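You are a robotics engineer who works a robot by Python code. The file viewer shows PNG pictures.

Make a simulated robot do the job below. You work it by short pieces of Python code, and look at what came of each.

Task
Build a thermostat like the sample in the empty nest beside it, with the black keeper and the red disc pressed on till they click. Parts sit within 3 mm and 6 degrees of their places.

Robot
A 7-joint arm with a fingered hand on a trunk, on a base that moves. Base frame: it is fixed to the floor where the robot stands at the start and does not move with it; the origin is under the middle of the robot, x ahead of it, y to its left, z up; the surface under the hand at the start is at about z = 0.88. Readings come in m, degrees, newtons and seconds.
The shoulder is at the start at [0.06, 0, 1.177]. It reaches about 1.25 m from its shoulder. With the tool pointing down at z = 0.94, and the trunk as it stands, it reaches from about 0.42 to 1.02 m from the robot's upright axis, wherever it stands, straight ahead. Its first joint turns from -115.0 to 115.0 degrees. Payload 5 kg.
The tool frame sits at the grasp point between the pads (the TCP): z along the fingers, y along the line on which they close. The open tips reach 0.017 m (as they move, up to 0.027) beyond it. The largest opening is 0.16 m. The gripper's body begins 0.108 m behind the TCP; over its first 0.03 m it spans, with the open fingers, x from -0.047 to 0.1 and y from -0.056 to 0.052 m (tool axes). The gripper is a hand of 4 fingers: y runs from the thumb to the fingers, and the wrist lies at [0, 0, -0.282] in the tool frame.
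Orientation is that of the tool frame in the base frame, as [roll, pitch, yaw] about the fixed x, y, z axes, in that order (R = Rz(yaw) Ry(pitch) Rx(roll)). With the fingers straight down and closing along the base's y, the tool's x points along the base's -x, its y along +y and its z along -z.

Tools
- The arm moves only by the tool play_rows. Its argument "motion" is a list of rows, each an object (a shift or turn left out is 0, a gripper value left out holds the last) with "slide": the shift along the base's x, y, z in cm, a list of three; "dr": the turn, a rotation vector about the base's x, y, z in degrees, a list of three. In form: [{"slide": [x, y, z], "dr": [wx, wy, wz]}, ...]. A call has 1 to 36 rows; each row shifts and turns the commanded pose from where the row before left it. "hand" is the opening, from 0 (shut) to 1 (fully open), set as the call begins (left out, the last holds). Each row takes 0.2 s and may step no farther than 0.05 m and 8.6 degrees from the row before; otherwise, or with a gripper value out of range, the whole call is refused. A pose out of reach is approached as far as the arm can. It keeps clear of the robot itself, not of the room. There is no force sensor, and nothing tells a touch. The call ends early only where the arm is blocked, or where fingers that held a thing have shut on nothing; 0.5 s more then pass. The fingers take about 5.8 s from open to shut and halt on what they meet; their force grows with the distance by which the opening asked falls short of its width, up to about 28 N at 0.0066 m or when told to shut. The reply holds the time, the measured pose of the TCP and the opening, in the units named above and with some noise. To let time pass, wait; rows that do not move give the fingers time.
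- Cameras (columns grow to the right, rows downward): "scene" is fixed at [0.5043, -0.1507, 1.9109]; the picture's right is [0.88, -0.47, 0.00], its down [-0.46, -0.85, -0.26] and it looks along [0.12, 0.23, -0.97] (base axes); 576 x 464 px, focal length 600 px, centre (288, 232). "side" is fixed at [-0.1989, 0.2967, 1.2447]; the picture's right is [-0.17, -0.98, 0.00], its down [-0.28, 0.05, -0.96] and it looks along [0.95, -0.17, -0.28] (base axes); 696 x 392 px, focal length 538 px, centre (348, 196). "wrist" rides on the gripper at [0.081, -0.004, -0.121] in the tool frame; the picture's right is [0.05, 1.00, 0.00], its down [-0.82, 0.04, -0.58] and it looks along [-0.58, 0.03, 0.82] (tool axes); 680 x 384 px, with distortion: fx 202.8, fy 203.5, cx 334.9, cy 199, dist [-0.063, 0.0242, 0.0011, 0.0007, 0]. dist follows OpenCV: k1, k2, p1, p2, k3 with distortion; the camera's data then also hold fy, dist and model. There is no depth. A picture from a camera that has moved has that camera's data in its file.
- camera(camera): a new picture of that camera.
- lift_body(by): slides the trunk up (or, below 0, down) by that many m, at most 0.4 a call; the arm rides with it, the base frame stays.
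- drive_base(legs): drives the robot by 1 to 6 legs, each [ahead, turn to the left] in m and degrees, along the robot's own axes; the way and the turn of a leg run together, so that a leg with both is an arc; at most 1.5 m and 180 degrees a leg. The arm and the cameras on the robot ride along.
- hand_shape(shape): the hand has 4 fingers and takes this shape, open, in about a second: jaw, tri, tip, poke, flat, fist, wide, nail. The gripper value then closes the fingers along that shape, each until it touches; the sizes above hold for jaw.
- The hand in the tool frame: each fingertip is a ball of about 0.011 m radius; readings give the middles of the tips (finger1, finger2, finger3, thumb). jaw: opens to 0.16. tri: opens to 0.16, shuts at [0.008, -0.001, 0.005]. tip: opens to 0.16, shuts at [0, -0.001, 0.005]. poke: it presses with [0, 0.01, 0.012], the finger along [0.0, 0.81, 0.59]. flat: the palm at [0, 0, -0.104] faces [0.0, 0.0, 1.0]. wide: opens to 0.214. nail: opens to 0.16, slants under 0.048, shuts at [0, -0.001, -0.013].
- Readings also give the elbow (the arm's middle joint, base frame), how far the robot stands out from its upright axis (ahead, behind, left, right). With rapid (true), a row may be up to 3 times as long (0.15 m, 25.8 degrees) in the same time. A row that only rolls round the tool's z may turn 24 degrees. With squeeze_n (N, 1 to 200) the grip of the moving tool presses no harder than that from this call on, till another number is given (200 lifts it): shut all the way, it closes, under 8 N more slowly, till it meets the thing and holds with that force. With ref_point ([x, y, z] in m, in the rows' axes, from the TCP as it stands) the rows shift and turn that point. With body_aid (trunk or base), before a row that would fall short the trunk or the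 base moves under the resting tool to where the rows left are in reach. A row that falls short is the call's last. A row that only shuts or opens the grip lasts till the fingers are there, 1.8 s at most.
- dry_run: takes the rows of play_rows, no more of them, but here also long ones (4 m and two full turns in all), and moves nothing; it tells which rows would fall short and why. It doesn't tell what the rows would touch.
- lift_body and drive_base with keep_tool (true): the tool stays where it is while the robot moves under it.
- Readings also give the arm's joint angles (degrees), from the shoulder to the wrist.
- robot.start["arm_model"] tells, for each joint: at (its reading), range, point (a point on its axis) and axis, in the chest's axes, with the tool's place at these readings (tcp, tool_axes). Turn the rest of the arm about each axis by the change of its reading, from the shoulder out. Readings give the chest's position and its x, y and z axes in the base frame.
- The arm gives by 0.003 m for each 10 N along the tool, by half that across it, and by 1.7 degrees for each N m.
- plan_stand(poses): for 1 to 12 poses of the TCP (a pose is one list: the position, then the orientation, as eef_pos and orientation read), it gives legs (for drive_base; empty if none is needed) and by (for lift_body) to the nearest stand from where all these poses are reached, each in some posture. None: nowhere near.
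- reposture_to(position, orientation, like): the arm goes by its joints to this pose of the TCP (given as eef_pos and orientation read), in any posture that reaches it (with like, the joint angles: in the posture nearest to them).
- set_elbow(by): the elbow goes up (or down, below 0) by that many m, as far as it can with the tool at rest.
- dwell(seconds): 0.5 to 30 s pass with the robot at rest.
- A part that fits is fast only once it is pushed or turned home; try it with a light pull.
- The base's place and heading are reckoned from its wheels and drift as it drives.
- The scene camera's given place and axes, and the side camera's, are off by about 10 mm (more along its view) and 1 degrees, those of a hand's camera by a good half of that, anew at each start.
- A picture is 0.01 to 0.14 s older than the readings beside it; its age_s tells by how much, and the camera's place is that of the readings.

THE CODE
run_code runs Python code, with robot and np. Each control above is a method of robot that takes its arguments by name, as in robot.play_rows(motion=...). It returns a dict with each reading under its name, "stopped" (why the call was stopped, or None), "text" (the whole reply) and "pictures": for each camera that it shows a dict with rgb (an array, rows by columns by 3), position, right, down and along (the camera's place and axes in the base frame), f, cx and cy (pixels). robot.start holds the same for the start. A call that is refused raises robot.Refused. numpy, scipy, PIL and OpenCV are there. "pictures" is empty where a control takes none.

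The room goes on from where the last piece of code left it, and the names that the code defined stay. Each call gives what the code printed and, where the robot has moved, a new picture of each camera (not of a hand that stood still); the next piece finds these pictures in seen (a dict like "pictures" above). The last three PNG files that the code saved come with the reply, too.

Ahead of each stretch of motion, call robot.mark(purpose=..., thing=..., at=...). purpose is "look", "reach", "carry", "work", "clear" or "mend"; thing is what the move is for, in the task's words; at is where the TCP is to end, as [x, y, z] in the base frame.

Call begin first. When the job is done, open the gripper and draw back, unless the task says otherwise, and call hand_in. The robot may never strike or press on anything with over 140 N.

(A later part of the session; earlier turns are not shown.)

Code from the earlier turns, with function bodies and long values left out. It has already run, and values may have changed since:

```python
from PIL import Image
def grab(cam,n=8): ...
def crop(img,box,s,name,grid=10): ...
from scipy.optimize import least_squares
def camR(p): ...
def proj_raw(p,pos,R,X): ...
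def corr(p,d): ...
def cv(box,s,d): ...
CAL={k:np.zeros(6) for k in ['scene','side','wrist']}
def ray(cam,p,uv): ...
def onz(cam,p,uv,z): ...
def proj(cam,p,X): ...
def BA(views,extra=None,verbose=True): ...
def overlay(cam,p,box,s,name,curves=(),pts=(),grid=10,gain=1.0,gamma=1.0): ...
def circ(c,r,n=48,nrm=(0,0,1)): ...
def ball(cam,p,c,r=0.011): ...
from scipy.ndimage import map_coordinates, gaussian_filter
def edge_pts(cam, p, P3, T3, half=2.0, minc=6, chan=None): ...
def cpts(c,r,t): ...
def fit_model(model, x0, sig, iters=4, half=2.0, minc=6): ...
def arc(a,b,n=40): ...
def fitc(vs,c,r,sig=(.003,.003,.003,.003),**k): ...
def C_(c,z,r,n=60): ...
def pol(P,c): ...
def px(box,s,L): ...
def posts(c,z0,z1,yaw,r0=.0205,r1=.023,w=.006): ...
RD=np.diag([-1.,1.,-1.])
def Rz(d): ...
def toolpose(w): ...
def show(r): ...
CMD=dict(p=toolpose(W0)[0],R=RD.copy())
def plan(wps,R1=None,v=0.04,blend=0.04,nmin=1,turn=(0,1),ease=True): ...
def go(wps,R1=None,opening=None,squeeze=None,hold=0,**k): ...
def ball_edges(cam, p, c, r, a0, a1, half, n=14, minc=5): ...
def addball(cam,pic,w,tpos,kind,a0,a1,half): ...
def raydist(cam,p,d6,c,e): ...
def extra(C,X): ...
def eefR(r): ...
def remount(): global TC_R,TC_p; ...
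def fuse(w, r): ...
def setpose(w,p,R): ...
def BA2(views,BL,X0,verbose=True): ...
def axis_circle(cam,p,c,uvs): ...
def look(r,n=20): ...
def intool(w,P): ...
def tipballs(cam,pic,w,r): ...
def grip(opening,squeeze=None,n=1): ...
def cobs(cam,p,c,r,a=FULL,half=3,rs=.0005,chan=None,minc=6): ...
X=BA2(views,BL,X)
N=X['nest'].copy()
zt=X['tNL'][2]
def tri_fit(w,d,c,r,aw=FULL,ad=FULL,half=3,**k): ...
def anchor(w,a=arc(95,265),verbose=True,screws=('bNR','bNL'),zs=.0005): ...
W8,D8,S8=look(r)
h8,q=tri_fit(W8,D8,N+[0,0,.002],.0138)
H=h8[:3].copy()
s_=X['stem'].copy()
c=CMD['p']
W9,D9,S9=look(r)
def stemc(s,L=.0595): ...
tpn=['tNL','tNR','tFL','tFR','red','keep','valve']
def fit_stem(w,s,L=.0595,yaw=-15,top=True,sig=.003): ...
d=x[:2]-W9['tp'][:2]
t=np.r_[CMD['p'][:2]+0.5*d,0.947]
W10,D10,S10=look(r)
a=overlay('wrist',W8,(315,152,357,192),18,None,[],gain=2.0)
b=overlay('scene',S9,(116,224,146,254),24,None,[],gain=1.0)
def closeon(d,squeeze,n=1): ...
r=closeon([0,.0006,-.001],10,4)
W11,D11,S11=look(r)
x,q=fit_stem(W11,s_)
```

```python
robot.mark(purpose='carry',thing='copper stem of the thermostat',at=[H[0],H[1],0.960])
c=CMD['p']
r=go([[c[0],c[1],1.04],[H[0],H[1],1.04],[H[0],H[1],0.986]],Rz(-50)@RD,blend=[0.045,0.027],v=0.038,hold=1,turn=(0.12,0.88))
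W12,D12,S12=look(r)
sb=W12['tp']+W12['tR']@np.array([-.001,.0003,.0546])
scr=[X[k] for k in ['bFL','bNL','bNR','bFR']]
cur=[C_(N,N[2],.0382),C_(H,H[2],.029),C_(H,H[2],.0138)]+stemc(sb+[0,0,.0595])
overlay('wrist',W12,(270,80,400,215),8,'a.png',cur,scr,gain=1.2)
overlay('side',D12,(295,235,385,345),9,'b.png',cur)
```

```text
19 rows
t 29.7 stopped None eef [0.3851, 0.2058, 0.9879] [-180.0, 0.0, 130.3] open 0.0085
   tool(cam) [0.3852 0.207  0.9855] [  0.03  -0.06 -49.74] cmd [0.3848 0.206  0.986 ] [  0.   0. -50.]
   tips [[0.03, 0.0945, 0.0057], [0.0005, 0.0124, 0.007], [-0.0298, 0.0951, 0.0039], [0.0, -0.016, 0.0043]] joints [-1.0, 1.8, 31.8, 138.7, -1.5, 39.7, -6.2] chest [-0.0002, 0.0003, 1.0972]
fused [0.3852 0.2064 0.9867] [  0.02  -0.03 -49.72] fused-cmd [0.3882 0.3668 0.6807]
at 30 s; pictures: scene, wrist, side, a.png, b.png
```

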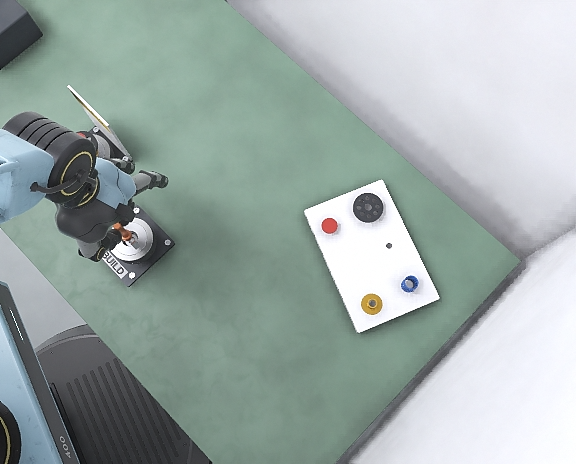

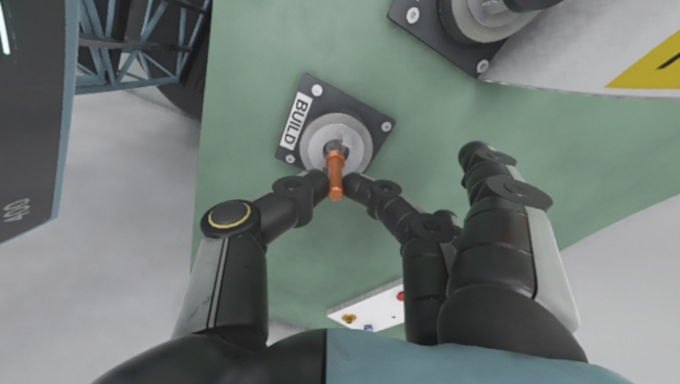

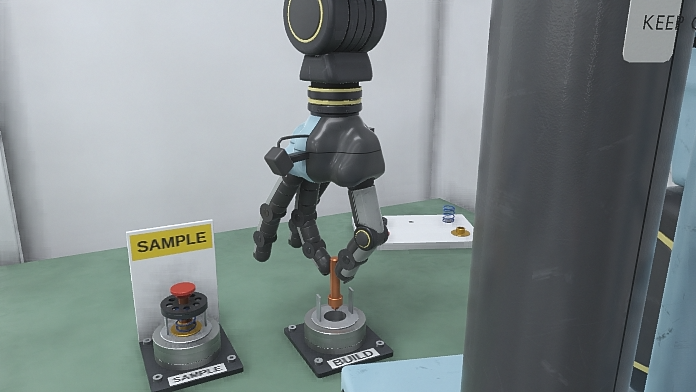

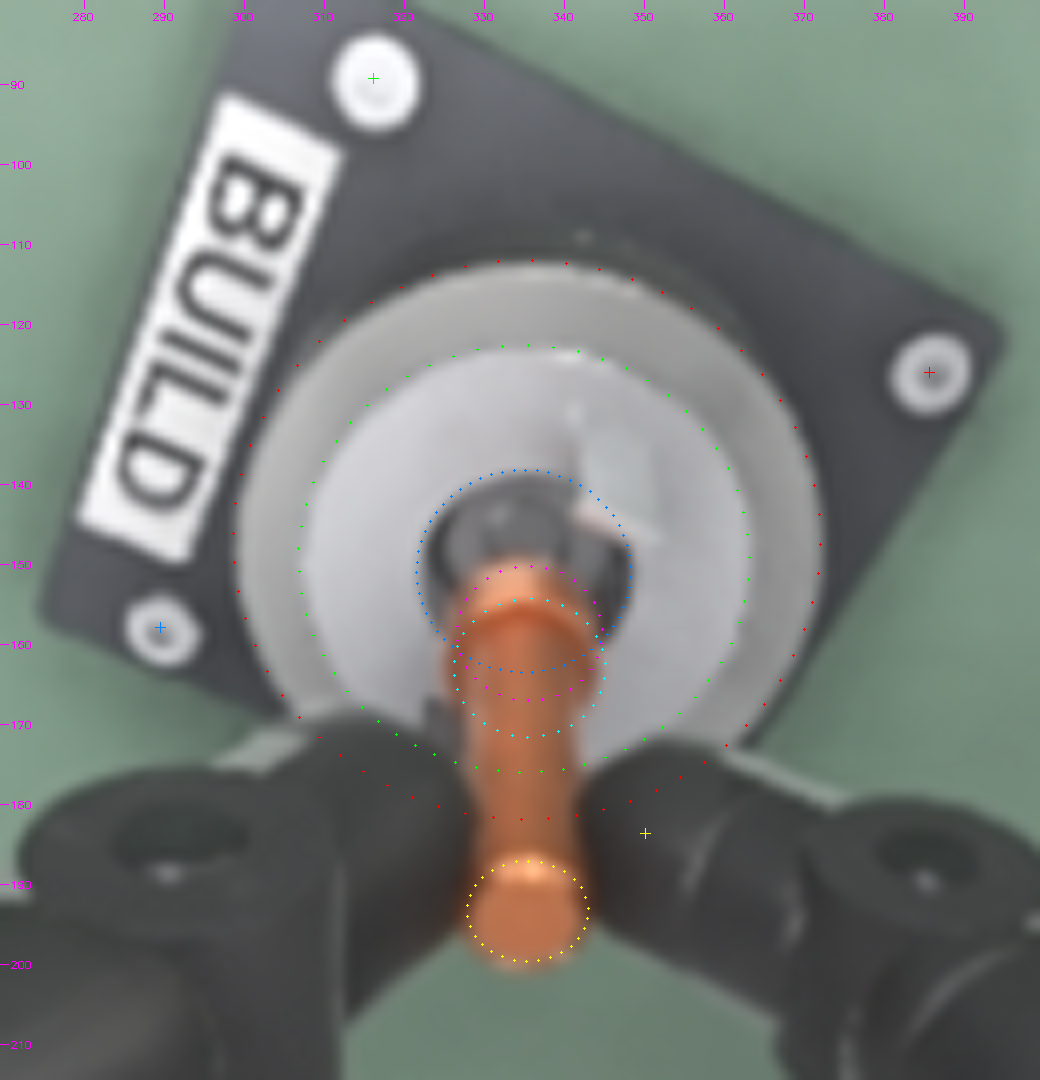

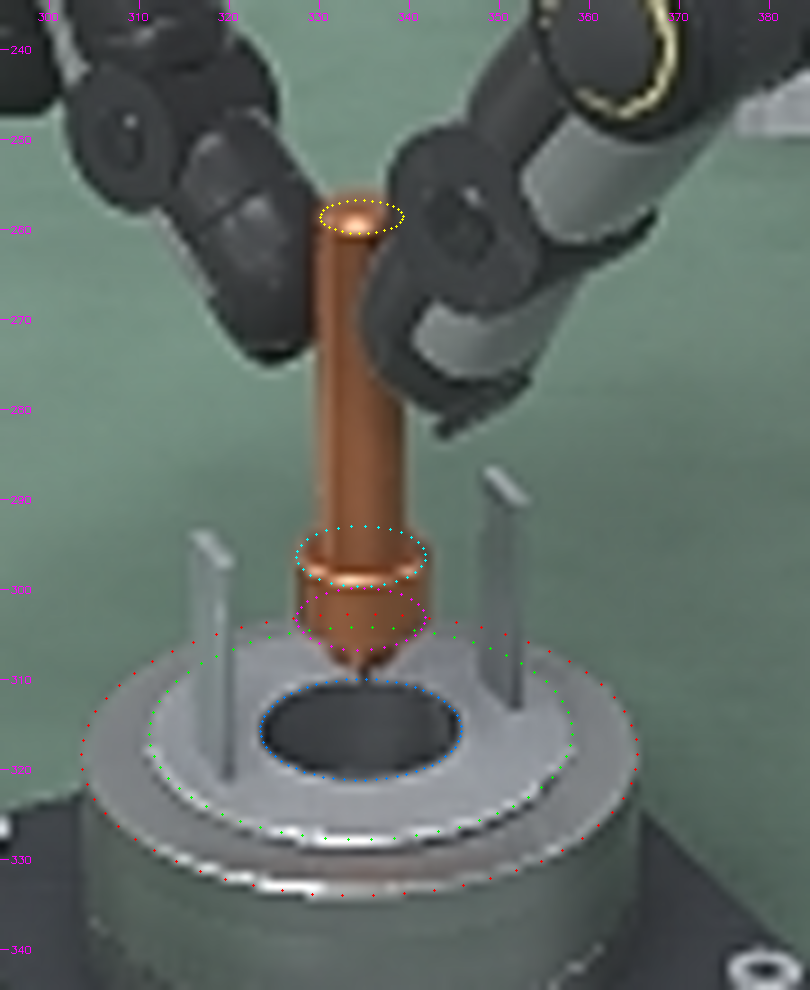

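```python
def fitg(model,x0,sig,iters=4,half=2.0,minc=5):
    # model(x) -> list of (cam,pic,P,T,chan)
    x0=np.array(x0,float); x=x0.copy(); sig=np.array(sig,float)
    for it in range(iters):
        E=[edge_pts(m[0],m[1],m[2],m[3],half if it<2 else min(half,1.2),minc,m[4]) for m in model(x)]
        def res(x):
            return np.concatenate([(((proj(m[0],m[1],m[2])-e[0])*e[1]).sum(1)*e[2])/0.3 for m,e in zip(model(x),E)]+[(x-x0)/sig])
        s=least_squares(res,x,x_scale=sig,loss='cauchy'); x=s.x
    per=[]; i=0
    for e in E:
        f=s.fun[i:i+len(e[2])]*0.3; i+=len(f); k=e[2]>0
        per.append((round(float(np.median(f[k])),2) if k.any() else None,int(k.sum())))
    return x,per
def basis(ax):
    ax=np.array(ax,float); ax/=np.linalg.norm(ax); a=np.cross([0,1,0],ax); a/=np.linalg.norm(a); return a,np.cross(ax,a),ax
def gcirc(cam,p,c,ax,r,t,chan=None):
    a,b,_=basis(ax); f=lambda t:c+r*(np.cos(t)[:,None]*a+np.sin(t)[:,None]*b)
    return (cam,p,f(t),f(t+1e-3),chan)
def gside(cam,p,c,ax,r,h0,h1,sg,n=14,chan=None):
    # silhouette line; sg=+1 picture right, -1 picture left
    o,Rc=corr(p,CAL[cam]); ax=basis(ax)[2]; v=o-c; v=v-ax*(v@ax); D=np.linalg.norm(v); v/=D
    u=np.cross(ax,v); u*=np.sign(u@Rc[:,0]); k=r/D
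    e=r*(sg*np.sqrt(1-k*k)*u+k*v); h=np.linspace(h0,h1,n)[:,None]
    return (cam,p,c+e+h*ax,c+e+(h+1e-4)*ax,chan)
def az(cam,p,c):
    o,_=corr(p,CAL[cam]); return np.degrees(np.arctan2(o[1]-c[1],o[0]-c[0]))
def drawm(model,x,cam,p,box,s,name,extra=(),**k):
    return overlay(cam,p,box,s,name,[m[2] for m in model(x) if m[1] is p]+list(extra),**k)
anchor(W12,arc(40,220),screws=('bNR','bNL','bFL'))
print('flange in wrist',fitc([('wrist',W12,arc(50,210))],H-[0,0,.0005],.029,sig=(.002,.002,1e-6,.001)),H)
def stem_model(w,d,s=None,lo=0.012,collar=True):
    def model(x):
        b=x[:3]; ax=np.r_[x[3:5],1]; ax/=np.linalg.norm(ax); rs,rc=x[5:7]; aw=az('wrist',w,b); ad=az('side',d,b)
        m=[gside('side',d,b,ax,rs,max(lo,.018),.042,-1),gside('side',d,b,ax,rs,max(lo,.018),.029,1),
           gcirc('side',d,b+ax*.0592,ax,rs-.0003,arc(ad+140,ad+240,10)),
           gcirc('wrist',w,b+ax*.0592,ax,rs,arc(aw+110,aw+250,16)),
           gcirc('wrist',w,b+ax*.0005,ax,rc,arc(aw-70,aw+70,20)),
           gside('wrist',w,b,ax,rc,.001,.009,-1,6),gside('wrist',w,b,ax,rc,.001,.009,1,6)]
        if collar: m+=[gside('side',d,b,ax,rc,.002,.008,-1,6),gside('side',d,b,ax,rc,.002,.008,1,6)]
        return m
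    return model
m=stem_model(W12,D12)
xs,per=fitg(m,np.r_[sb,0,0,.006,.009],[.002,.002,.002,.03,.03,.0002,.0002]); print(xs,per,'off',(xs[:3]-H)*1000,'tilt',np.degrees(xs[3:5]),intool(W12,xs[:3])*1000)
ax=np.r_[xs[3:5],1]
ex=[circ(xs[:3]-ax*.006,.0045,24,ax),circ(xs[:3],.009,24,ax),circ(xs[:3]+ax*.0095,.009,24,ax)]
a=drawm(m,xs,'wrist',W12,(312,130,360,205),13,None,gain=1.3)
b=drawm(m,xs,'side',D12,(312,250,360,325),13,None,ex,gain=1.2)
Image.fromarray(np.hstack([a,b])).save('a.png')
overlay('scene',S12,(105,215,155,265),18,'b.png',ex+[C_(H,H[2],.0138),circ(xs[:3]+ax*.0595,.006,24,ax)])
print('tray hole',fitc([('scene',S12)],[s_[0],s_[1],zt],.005,sig=(.002,.002,1e-6,.002)))
```

```text
anchor [ 0.5808 -0.1288  0.3015] (0.22, 112) true-cmd [-0.1926  0.4957  0.3792]
flange in wrist (array([0.3849, 0.2065, 0.9154, 0.0287]), (0.18, 40)) [0.3848 0.206  0.9159]
[0.384  0.206  0.9328 0.0229 0.004  0.006  0.0089] [(-0.09, 7), (0.01, 14), (0.37, 6), (-0.04, 14), (0.07, 16), (-0.28, 5), (-0.04, 3), (0.01, 5), (0.32, 6)] off [-0.7509  0.0093 16.8138] tilt [1.312  0.2297] [ 0.0089 -0.766  53.6264]
tray hole (array([ 0.7708, -0.0061,  0.8926,  0.005 ]), (0.15, 60))
at 30 s; pictures: a.png, b.png
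```

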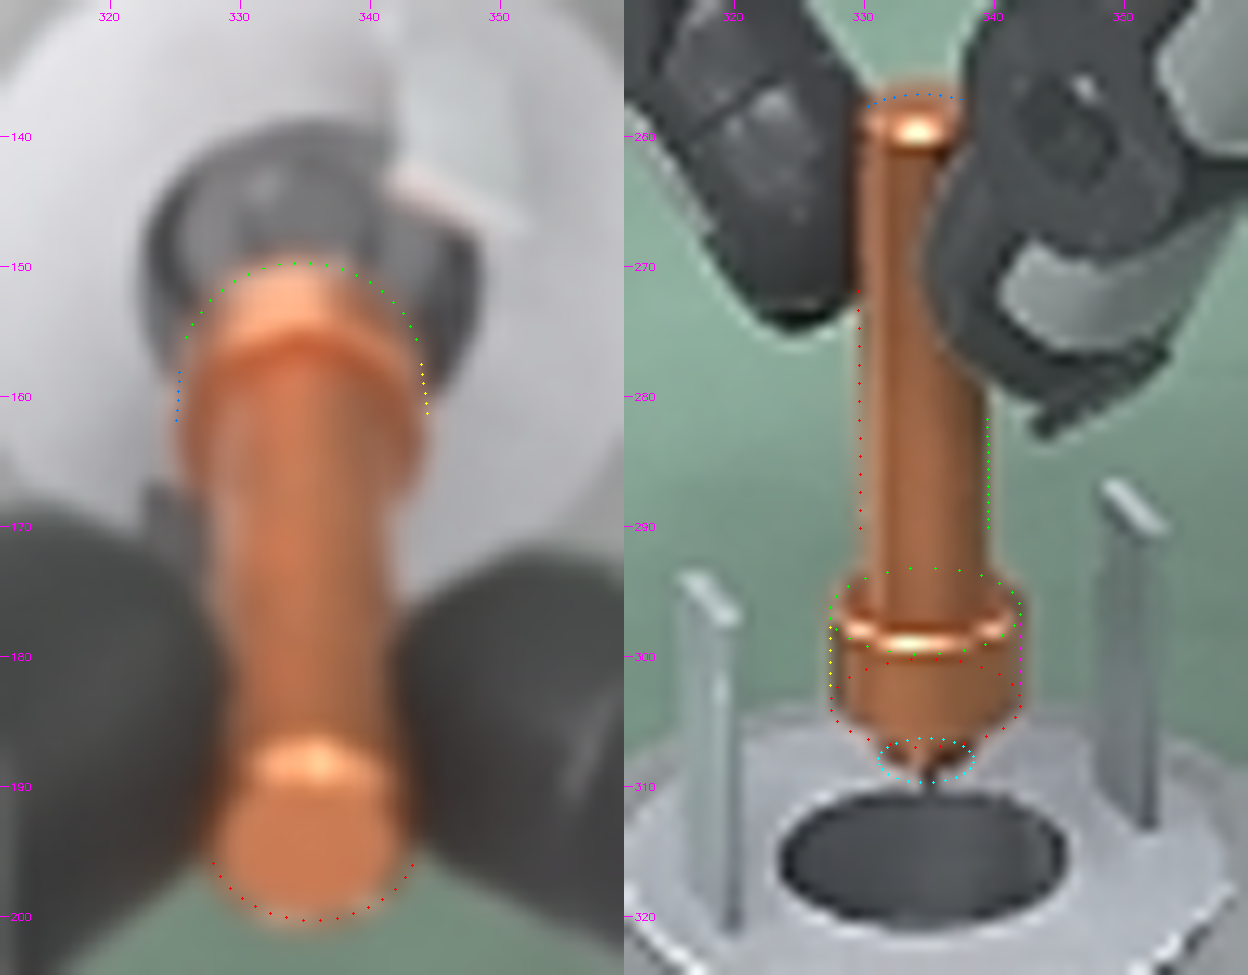

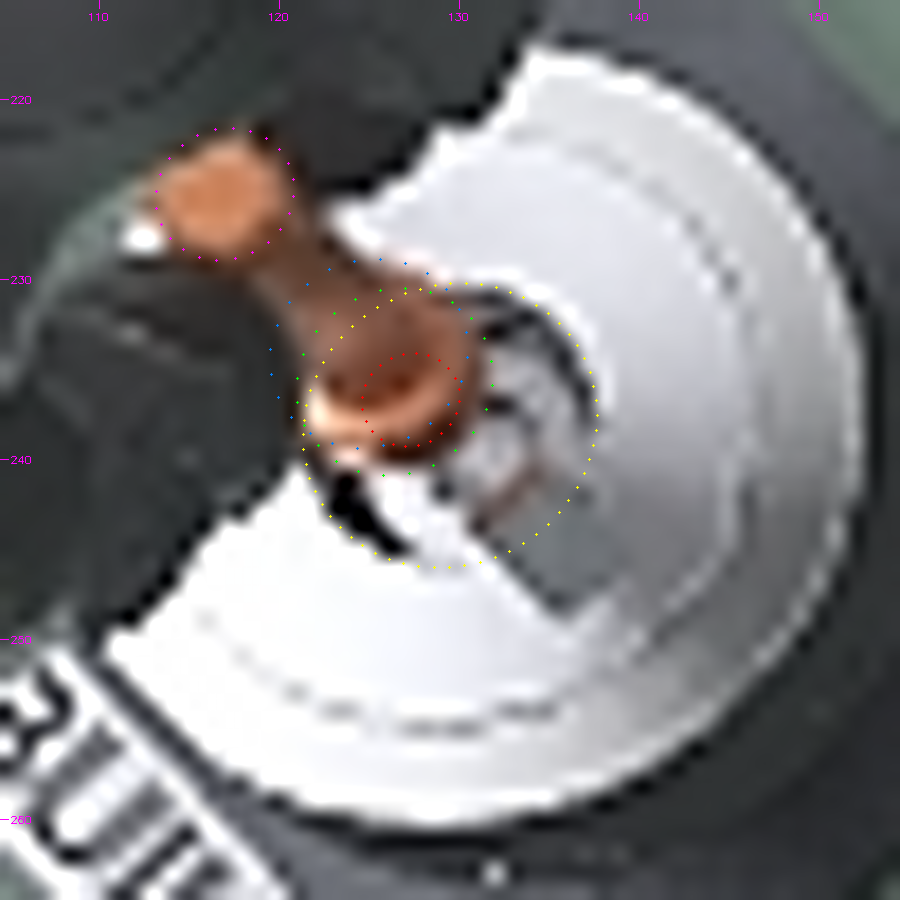

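```python
r=go([CMD['p']+[.0005,.0002,-.021]],v=0.006,hold=1)
W13,D13,S13=look(r); anchor(W13,arc(40,220),screws=('bNR','bNL','bFL'))
m=stem_model(W13,D13,collar=False)
b0=W13['tp']+W13['tR']@intool(W12,xs[:3])
x13,per=fitg(m,np.r_[b0,xs[3:]],[.002,.002,.002,.03,.03,.0001,.0001]); print(x13,per,'off',(x13[:3]-H)*1000,'tilt',np.degrees(x13[3:5]),intool(W13,x13[:3])*1000,'rigid',(b0-H)*1000)
def stem_pics(m,x,w,d,s):
    ax=np.r_[x[3:5],1]
    ex=[circ(x[:3]+ax*.0095,.009,24,ax),C_(H,H[2],.0138)]
    a=drawm(m,x,'wrist',w,(312,130,360,205),13,None,ex,gain=1.3)
    b=drawm(m,x,'side',d,(312,255,360,330),13,None,ex,gain=1.2)
    Image.fromarray(np.hstack([a,b])).save('a.png')
    overlay('scene',s,(105,215,155,265),14,'b.png',ex+[circ(x[:3]+ax*.0595,.006,24,ax)])
stem_pics(m,x13,W13,D13,S13)
```

```text
8 rows
t 31.6 stopped None eef [0.3851, 0.2053, 0.9646] [179.9, 0.0, 130.1] open 0.0085
   tool(cam) [0.3844 0.2057 0.9639] [  0.09  -0.07 -49.88] cmd [0.3853 0.2062 0.965 ] [  0.   0. -50.]
   tips [[0.03, 0.0945, 0.0057], [0.0005, 0.0124, 0.007], [-0.0298, 0.0951, 0.0039], [0.0, -0.016, 0.0043]] joints [-1.6, 4.4, 31.7, 139.8, -4.0, 36.4, -3.7] chest [-0.0002, 0.0003, 1.0972]
fused [0.3847 0.2055 0.9643] [  0.09  -0.06 -49.89] fused-cmd [-0.5459 -0.7473 -0.7281]
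anchor [ 0.3341 -0.7864 -0.7643] (0.2, 110) true-cmd [-0.88    0.0392  0.0362]
[0.3844 0.2051 0.9126 0.0127 0.0006 0.005  0.0095] [(0.13, 12), (0.08, 14), (0.15, 10), (-0.09, 16), (0.08, 14), (-0.05, 6), (0.04, 6)] off [-0.4074 -0.8937 -3.3587] tilt [0.7284 0.0339] [-0.8371 -0.8484 52.4549] rigid [-0.8877 -0.1923 -4.5301]
at 32 s; pictures: scene, wrist, side, a.png, b.png
```

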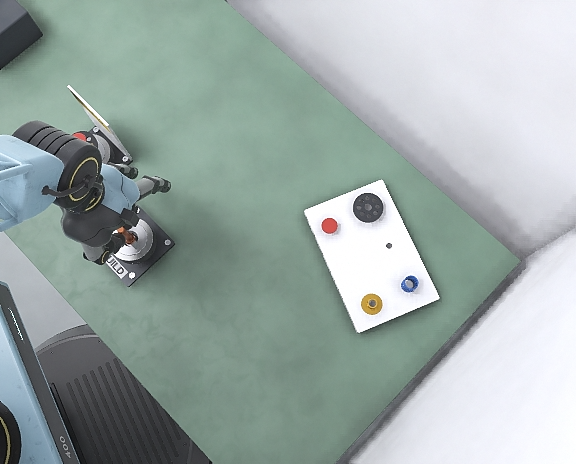

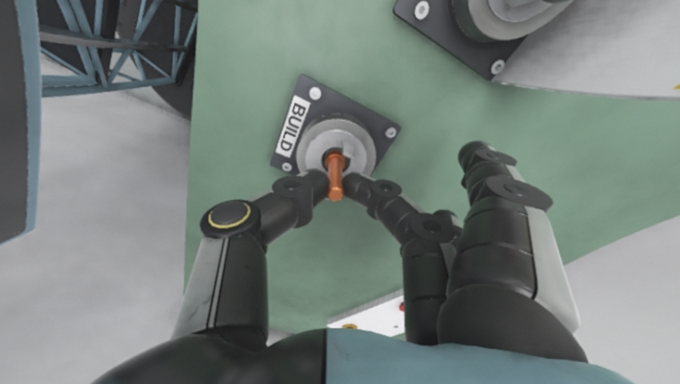

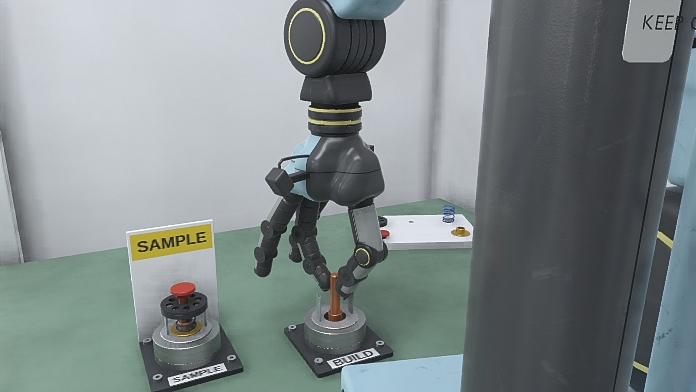

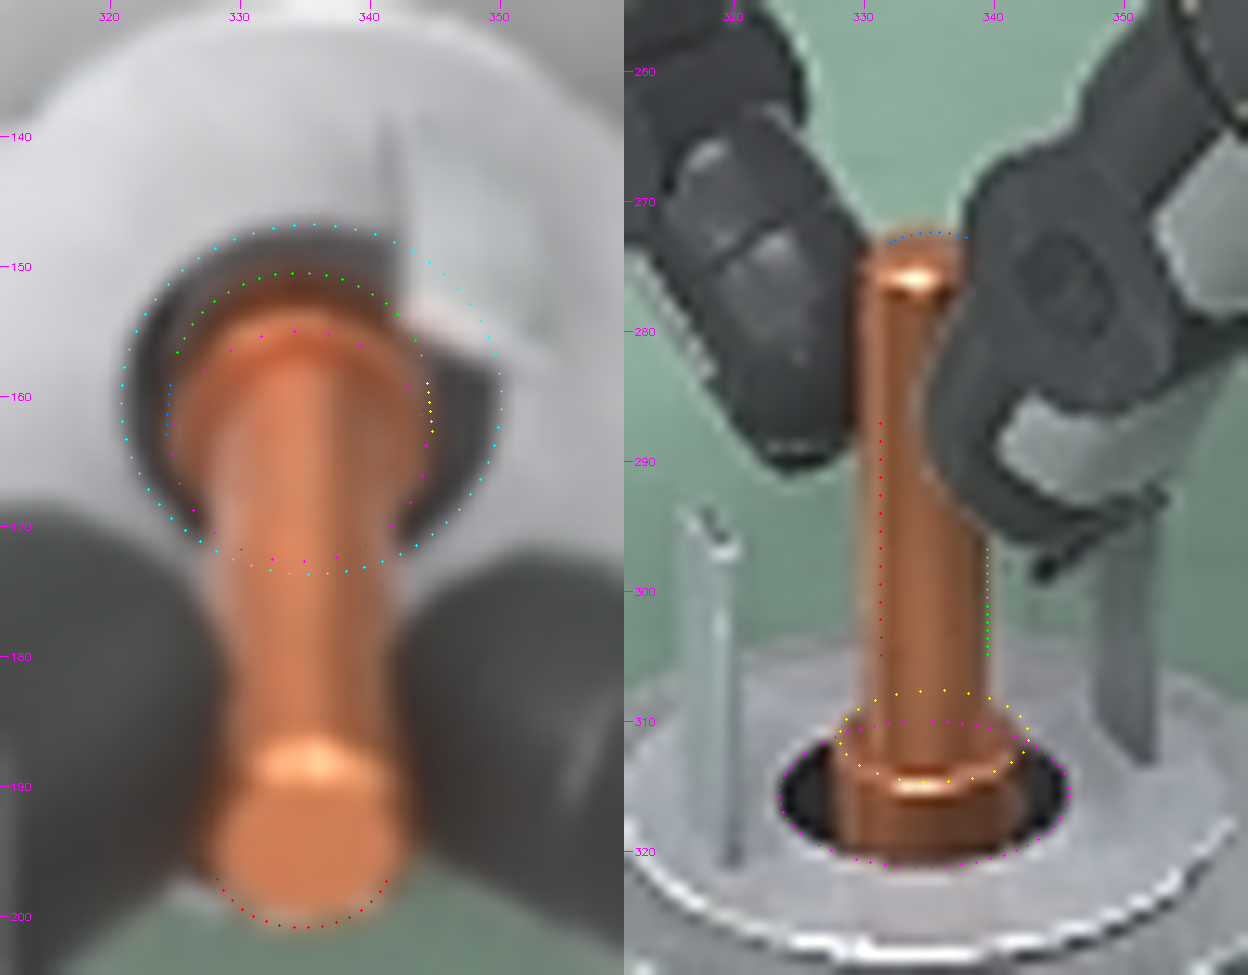

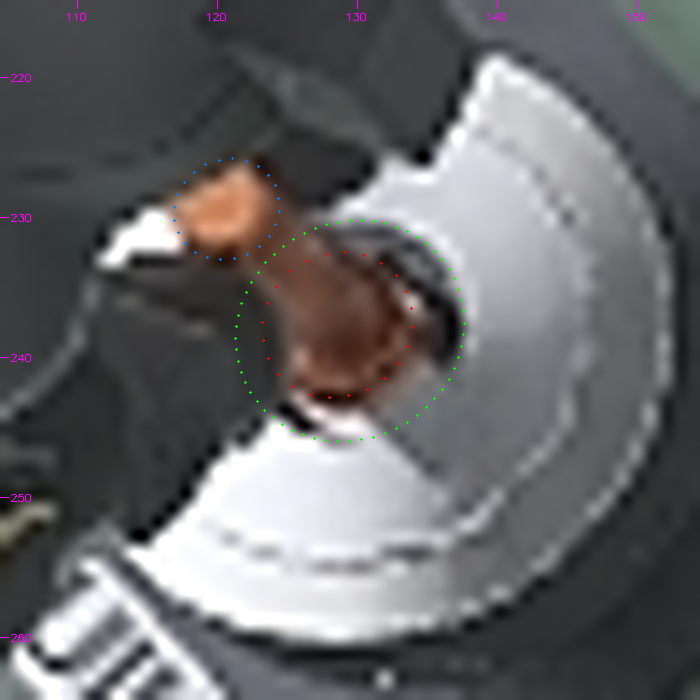

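```python
_edge=edge_pts
def edge_pts(cam,p,P3,T3,half=2.0,minc=6,chan=None):
    uv=proj(cam,p,P3); t=proj(cam,p,T3)-uv; t/=np.linalg.norm(t,axis=1)[:,None]; n=np.c_[t[:,1],-t[:,0]]
    s=np.arange(-half-0.5,half+0.51,0.1)
    Q=uv[:,None,:]+s[None,:,None]*n[:,None,:]
    if '_f' not in p: p['_f']=[gaussian_filter(p['rgb'][:,:,c].astype(float),0.5) for c in range(3)]
    V=np.stack([map_coordinates(p['_f'][c],[Q[...,1],Q[...,0]],order=3,mode='nearest') for c in range(3)],-1)
    G=V[:,10:]-V[:,:-10]; ss=s[5:-5]
    g=np.linalg.norm(G,axis=-1)/1.732 if chan is None else np.abs(G@np.array(chan,float))
    i=g.argmax(1); w=g.max(1); ok=(i>0)&(i<len(ss)-1)&(w>minc)
    return uv+ss[i][:,None]*n,n,ok*1.0
CU=(1,-.6,-.4)
def withchan(model,ch): return lambda x:[m[:4]+(ch,) for m in model(x)]
for w,d in ((W12,D12),(W13,D13)):
    b0=w['tp']+w['tR']@intool(W12,xs[:3])
    x,per=fitg(withchan(stem_model(w,d,collar=False),CU),np.r_[b0,xs[3:]],[.002,.002,.002,.03,.03,.0001,.0001]); print(x,'off',(x[:3]-H)*1000,'tilt',np.degrees(x[3:5]),intool(w,x[:3])*1000)
r=go([CMD['p']+[.0005,.0003,-.001],CMD['p']+[.0005,.0003,-.0065]],v=0.003,blend=.0003,hold=1)
W14,D14,S14=look(r); anchor(W14,arc(50,210),screws=('bNR','bNL','bFL'))
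m=withchan(stem_model(W14,D14,collar=False),CU)
b0=W14['tp']+W14['tR']@intool(W13,x[:3])
x14,per=fitg(m,np.r_[b0,x[3:]],[.002,.002,.002,.03,.03,.0001,.0001]); print(x14,per,'off',(x14[:3]-H)*1000,'tilt',np.degrees(x14[3:5]),intool(W14,x14[:3])*1000,'rigid',(b0-H)*1000)
stem_pics(m,x14,W14,D14,S14)
```

```text
[0.3839 0.2061 0.9338 0.0123 0.0054 0.0058 0.0088] off [-0.8614  0.1    17.8852] tilt [0.7062 0.3077] [ 0.1492 -0.7911 52.5549]
[0.3839 0.2059 0.9128 0.0068 0.0099 0.0059 0.0089] off [-0.9072 -0.1313 -3.1439] tilt [0.389  0.5683] [ 0.0679 -0.739  52.2401]
5 rows
t 32.7 stopped None eef [0.3856, 0.207, 0.959] [179.9, 0.0, 130.2] open 0.0085
   tool(cam) [0.3853 0.2065 0.9591] [  0.08  -0.06 -49.9 ] cmd [0.3858 0.2065 0.9585] [  0.   0. -50.]
   tips [[0.03, 0.0945, 0.0057], [0.0005, 0.0124, 0.007], [-0.0298, 0.0951, 0.0039], [0.0, -0.016, 0.0043]] joints [-1.9, 5.3, 31.6, 140.0, -4.8, 35.5, -2.8] chest [-0.0005, 0.0003, 1.0972]
fused [0.3855 0.2068 0.9591] [  0.09  -0.05 -49.85] fused-cmd [-0.3325  0.2337  0.5645]
anchor [0.4386 0.0623 0.3667] (0.26, 111) true-cmd [-0.771   0.1714  0.1977]
[0.3843 0.2063 0.9067 0.0086 0.0116 0.0058 0.0089] [(0.0, 14), (0.02, 14), (0.05, 10), (-0.0, 16), (0.01, 2), (0.1, 6), (-0.04, 6)] off [-0.4363  0.2272 -9.239 ] tilt [0.4938 0.6639] [ 0.0965 -0.883  51.9967] rigid [-0.3074  0.2984 -9.4822]
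at 33 s; pictures: scene, wrist, side, a.png, b.png
```

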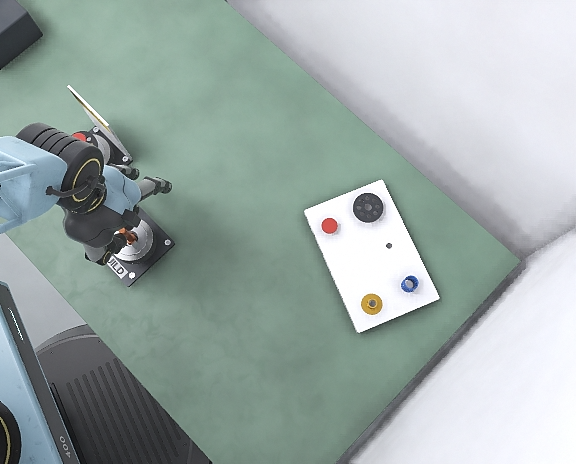

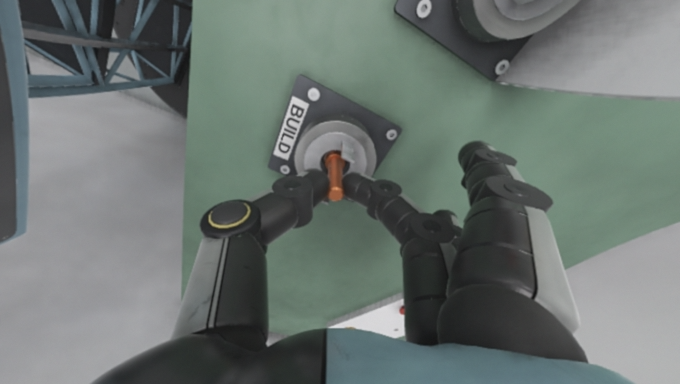

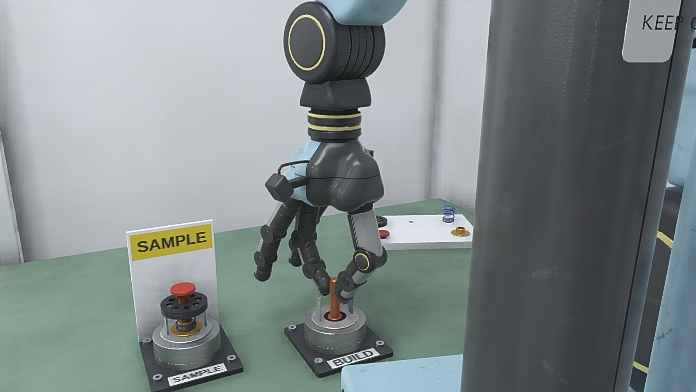

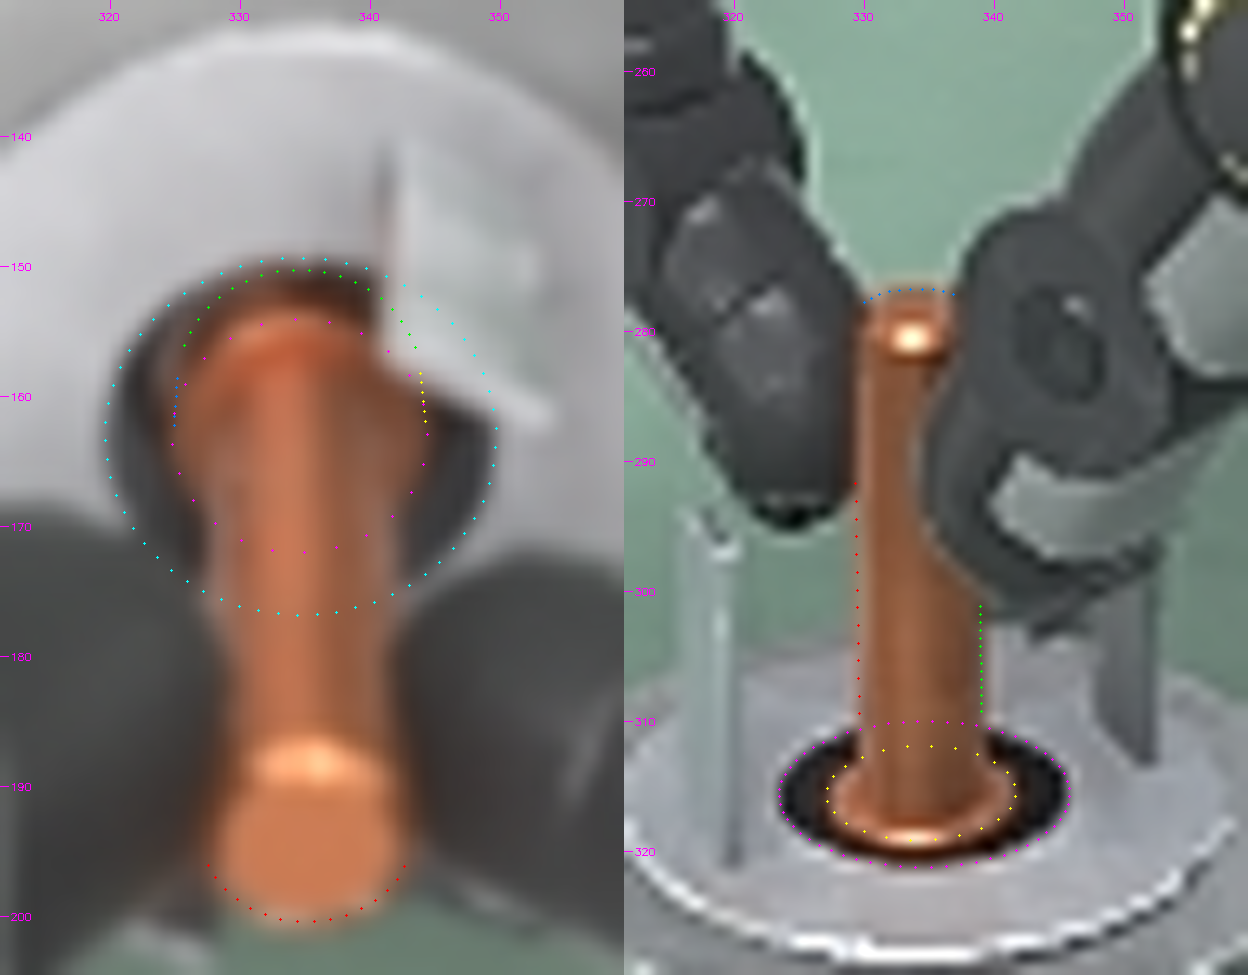

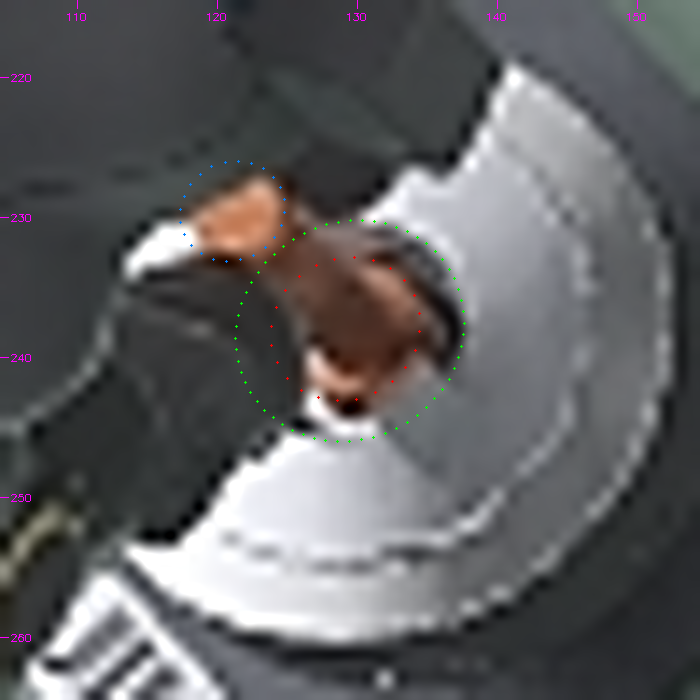

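```python
r=go([CMD['p']+[0,0,-.0018]],v=0.002,hold=1)
W15,D15,S15=look(r); anchor(W15,arc(50,210),screws=('bNR','bNL','bFL'))
m=withchan(stem_model(W15,D15,collar=False),CU)
b0=W15['tp']+W15['tR']@intool(W14,x14[:3])
x15,per=fitg(m,np.r_[b0,x14[3:]],[.002,.002,.002,.03,.03,.0001,.0001]); print(x15,per,'off',(x15[:3]-H)*1000,'tilt',np.degrees(x15[3:5]),intool(W15,x15[:3])*1000,'rigid',(b0-H)*1000)
def shift(p,q,box):
    x0,y0,x1,y1=box
    A=gaussian_filter(p['rgb'].astype(float),(.6,.6,0)); B=gaussian_filter(q['rgb'].astype(float),(.6,.6,0))
    yy,xx=np.mgrid[y0:y1,x0:x1]
    def res(d): return np.concatenate([(map_coordinates(B[...,c],[yy+d[1],xx+d[0]],order=1)*d[2]-A[y0:y1,x0:x1,c]).ravel() for c in range(3)])
    best=min((least_squares(res,[0.1,k+.1,1],diff_step=None) for k in (-3,0,3)),key=lambda s:s.cost); return best.x[:2].round(2)
print('stem top px',shift(D14,D15,(331,276,337,284)),'collar',shift(D14,D15,(330,315,339,320)),'hand',shift(D14,D15,(265,160,390,200)))
stem_pics(m,x15,W15,D15,S15)
```

```text
2 rows
t 33.2 stopped None eef [0.386, 0.2066, 0.9578] [179.9, 0.0, 130.2] open 0.0086
   tool(cam) [0.3864 0.2079 0.9575] [  0.11  -0.14 -49.83] cmd [0.3858 0.2065 0.9567] [  0.   0. -50.]
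   tips [[0.03, 0.0945, 0.0057], [0.0005, 0.0124, 0.007], [-0.0298, 0.0951, 0.0039], [0.0, -0.016, 0.0043]] joints [-2.0, 5.5, 31.6, 140.1, -5.0, 35.3, -2.6] chest [-0.0005, 0.0002, 1.0972]
fused [0.3862 0.2072 0.9577] [  0.1   -0.09 -49.81] fused-cmd [0.3985 0.7116 0.9609]
anchor [ 1.0202  0.3306 -0.1715] (0.24, 111) true-cmd [-0.6216  0.381   1.1324]
[0.3845 0.2066 0.906  0.0129 0.0056 0.0057 0.0089] [(-0.0, 14), (-0.1, 14), (-0.01, 10), (-0.0, 16), (-0.1, 5), (-0.01, 6), (0.21, 5)] off [-0.3081  0.5975 -9.9665] tilt [0.7376 0.3202] [ 0.2618 -0.8219 51.8584] rigid [ -0.2479   0.4319 -10.1048]
stem top px [-0.2   0.46] collar [0.21 0.  ] hand [-0.17  0.85]
at 33 s; pictures: scene, wrist, side, a.png, b.png
```

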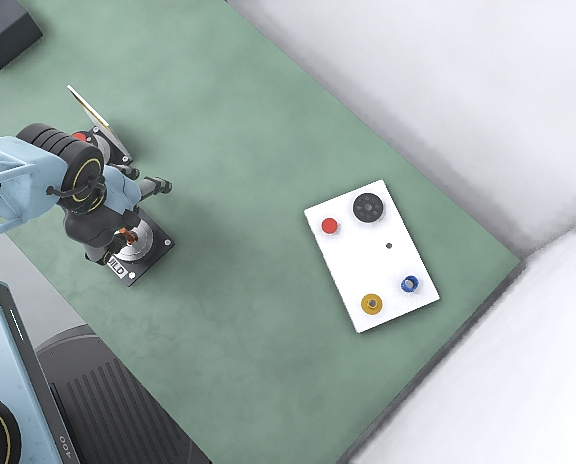

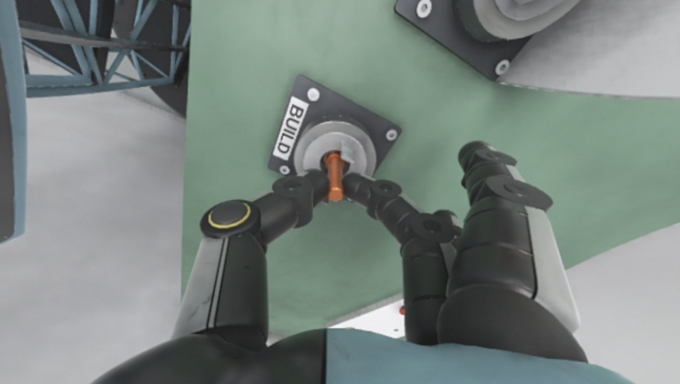

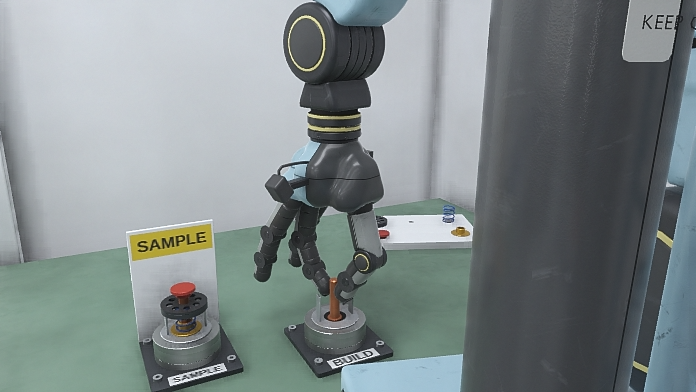

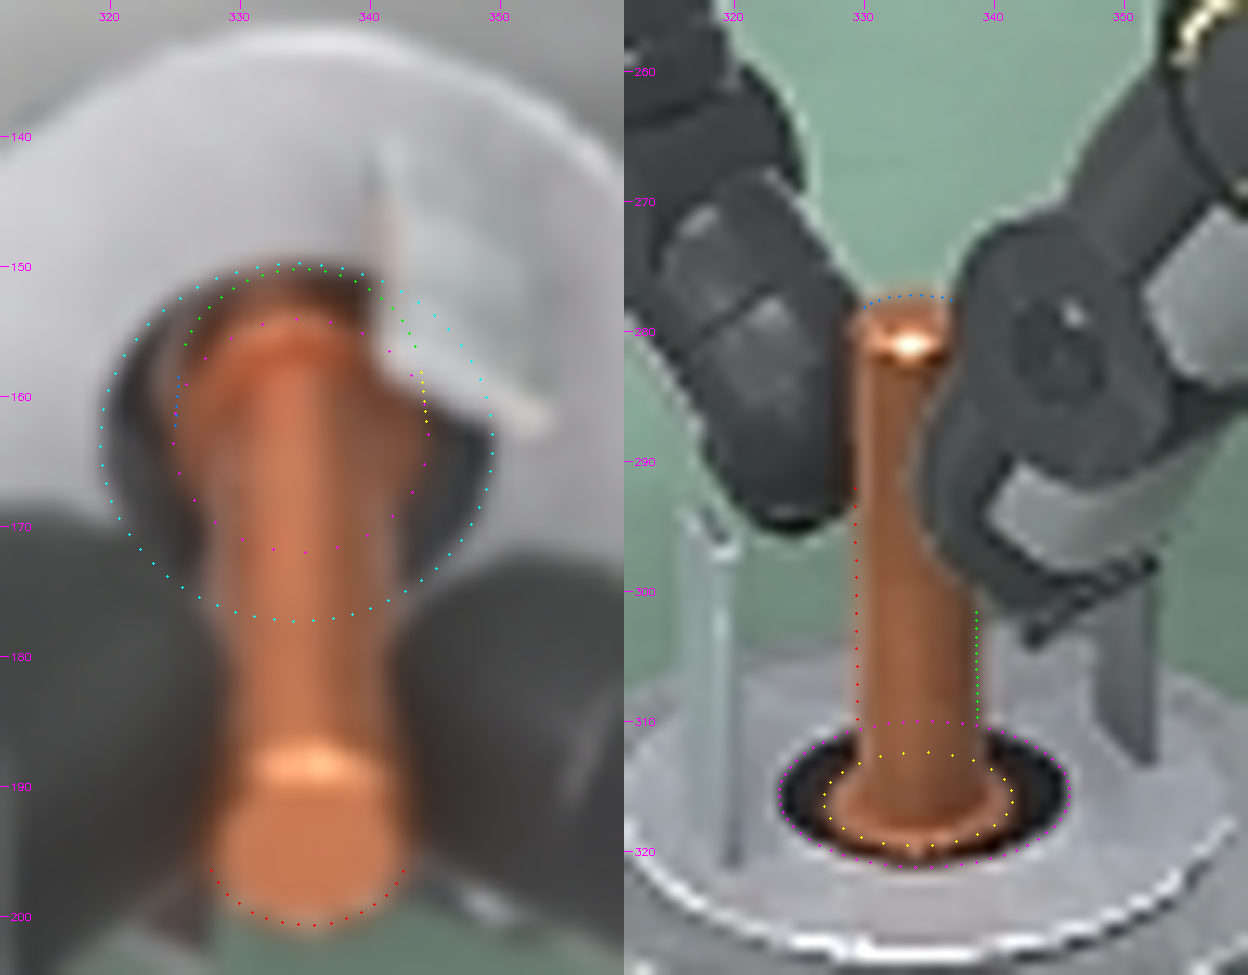

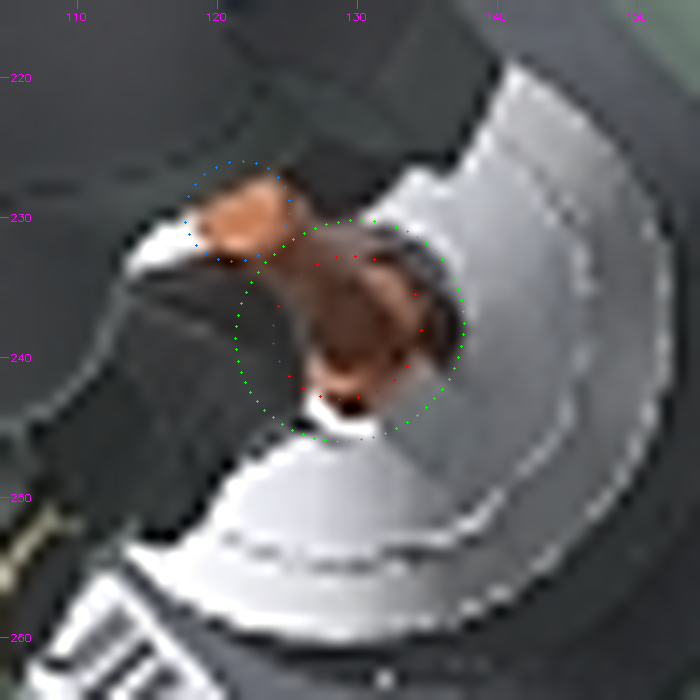

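```python
c=CMD['p'].copy()
robot.mark(purpose='clear',thing='copper stem of the thermostat',at=[c[0],c[1],1.0])
r=grip(0.028)
V=np.r_[X['vd'][:2],zt]
robot.mark(purpose='reach',thing='brass valve of the thermostat',at=[V[0],V[1],zt+.0195])
r=go([[c[0],c[1],1.025],[V[0],V[1],0.995],[V[0],V[1],0.930]],blend=[0.03,0.04],v=0.04,hold=1)
W16,D16,S16=look(r)
def valvec(v): return [C_(v,v[2]+.0015,.018),C_(v,v[2]+.0108,.0085,36),C_(v,v[2]+.0108,.0063,30),C_(v,v[2]+.0015,.0085,36)]
x,q=fitc([('wrist',W16,arc(30,230))],V+[0,0,.001],.0179,sig=(.003,.003,1e-6,.0003),half=3); print(x,q,intool(W16,x)*1000)
overlay('wrist',W16,(280,120,390,215),10,'a.png',valvec(np.r_[x[:2],zt]),gain=1.2)
overlay('side',D16,(420,180,490,250),14,'b.png',valvec(V)+tipballs('side',D16,W16,r))
def stem_free(d,s):
    def model(x):
        b=x[:3]; ax=np.r_[x[3:5],1]; ax/=np.linalg.norm(ax); rs=x[5]; ad=az('side',d,b); a2=az('scene',s,b)
        return [gside('side',d,b,ax,rs,.025,.056,-1,chan=CU),gside('side',d,b,ax,rs,.025,.056,1,chan=CU),gcirc('side',d,b+ax*.0592,ax,rs-.0003,arc(ad+120,ad+240,12),CU),
                gcirc('scene',s,b+ax*.0592,ax,rs,arc(a2+80,a2+280,24),CU)]
    return model
m=stem_free(D16,S16); xf,per=fitg(m,np.r_[H+[0,0,-.01],0,0,.0059],[.0005,.001,.002,.03,.03,.0002]); ST=xf[:3]+np.r_[xf[3:5],1]*.0595
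print(xf,per,'base',(xf[:3]-H)*1000,'top',(ST-H)*1000)
a=drawm(m,xf,'side',D16,(305,268,365,338),13,None); b=drawm(m,xf,'scene',S16,(100,205,160,275),13,None)
Image.fromarray(np.hstack([a,b])).save('c.png')
```

```text
t 34.9 stopped None eef [0.3847, 0.2076, 0.9577] [179.8, 0.0, 130.1] open 0.0281
   tool(cam) [0.3851 0.2078 0.9562] [  0.13  -0.02 -49.9 ] cmd [0.3858 0.2065 0.9567] [  0.   0. -50.]
   tips [[0.0297, 0.125, -0.0154], [-0.0007, 0.0242, 0.0058], [-0.0299, 0.1244, -0.0135], [-0.0004, -0.0263, 0.0043]] joints [-2.0, 5.6, 31.6, 140.1, -5.1, 35.2, -2.5] chest [-0.0004, 0.0002, 1.0972]
18 rows
t 38.8 stopped None eef [0.6935, -0.0791, 0.932] [180.0, 0.0, 130.2] open 0.0282
   tool(cam) [ 0.6938 -0.0781  0.9301] [ -0.03  -0.02 -49.88] cmd [ 0.6941 -0.0796  0.93  ] [  0.   0. -50.]
   tips [[0.0297, 0.125, -0.0154], [-0.0007, 0.0242, 0.0058], [-0.0298, 0.1221, -0.0133], [-0.0004, -0.0263, 0.0043]] joints [19.2, 30.3, 15.6, 105.8, -11.0, 45.3, -38.1] chest [-0.0004, 0.0001, 1.0967]
fused [ 0.6936 -0.0786  0.9311] [ -0.01  -0.01 -49.84] fused-cmd [-0.5106  1.0177  1.0716]
[ 0.6947 -0.0795  0.8936  0.018 ] (0.23, 40) [-1.402   0.2469 37.4478]
[ 0.3847  0.2063  0.9059 -0.0046  0.0083  0.0058] [(0.09, 14), (-0.02, 14), (0.0, 12), (0.1, 23)] base [-0.0428  0.2527 -9.9965] top [-0.3138  0.7445 49.5035]
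at 39 s; pictures: scene, wrist, side, a.png, b.png, c.png
```

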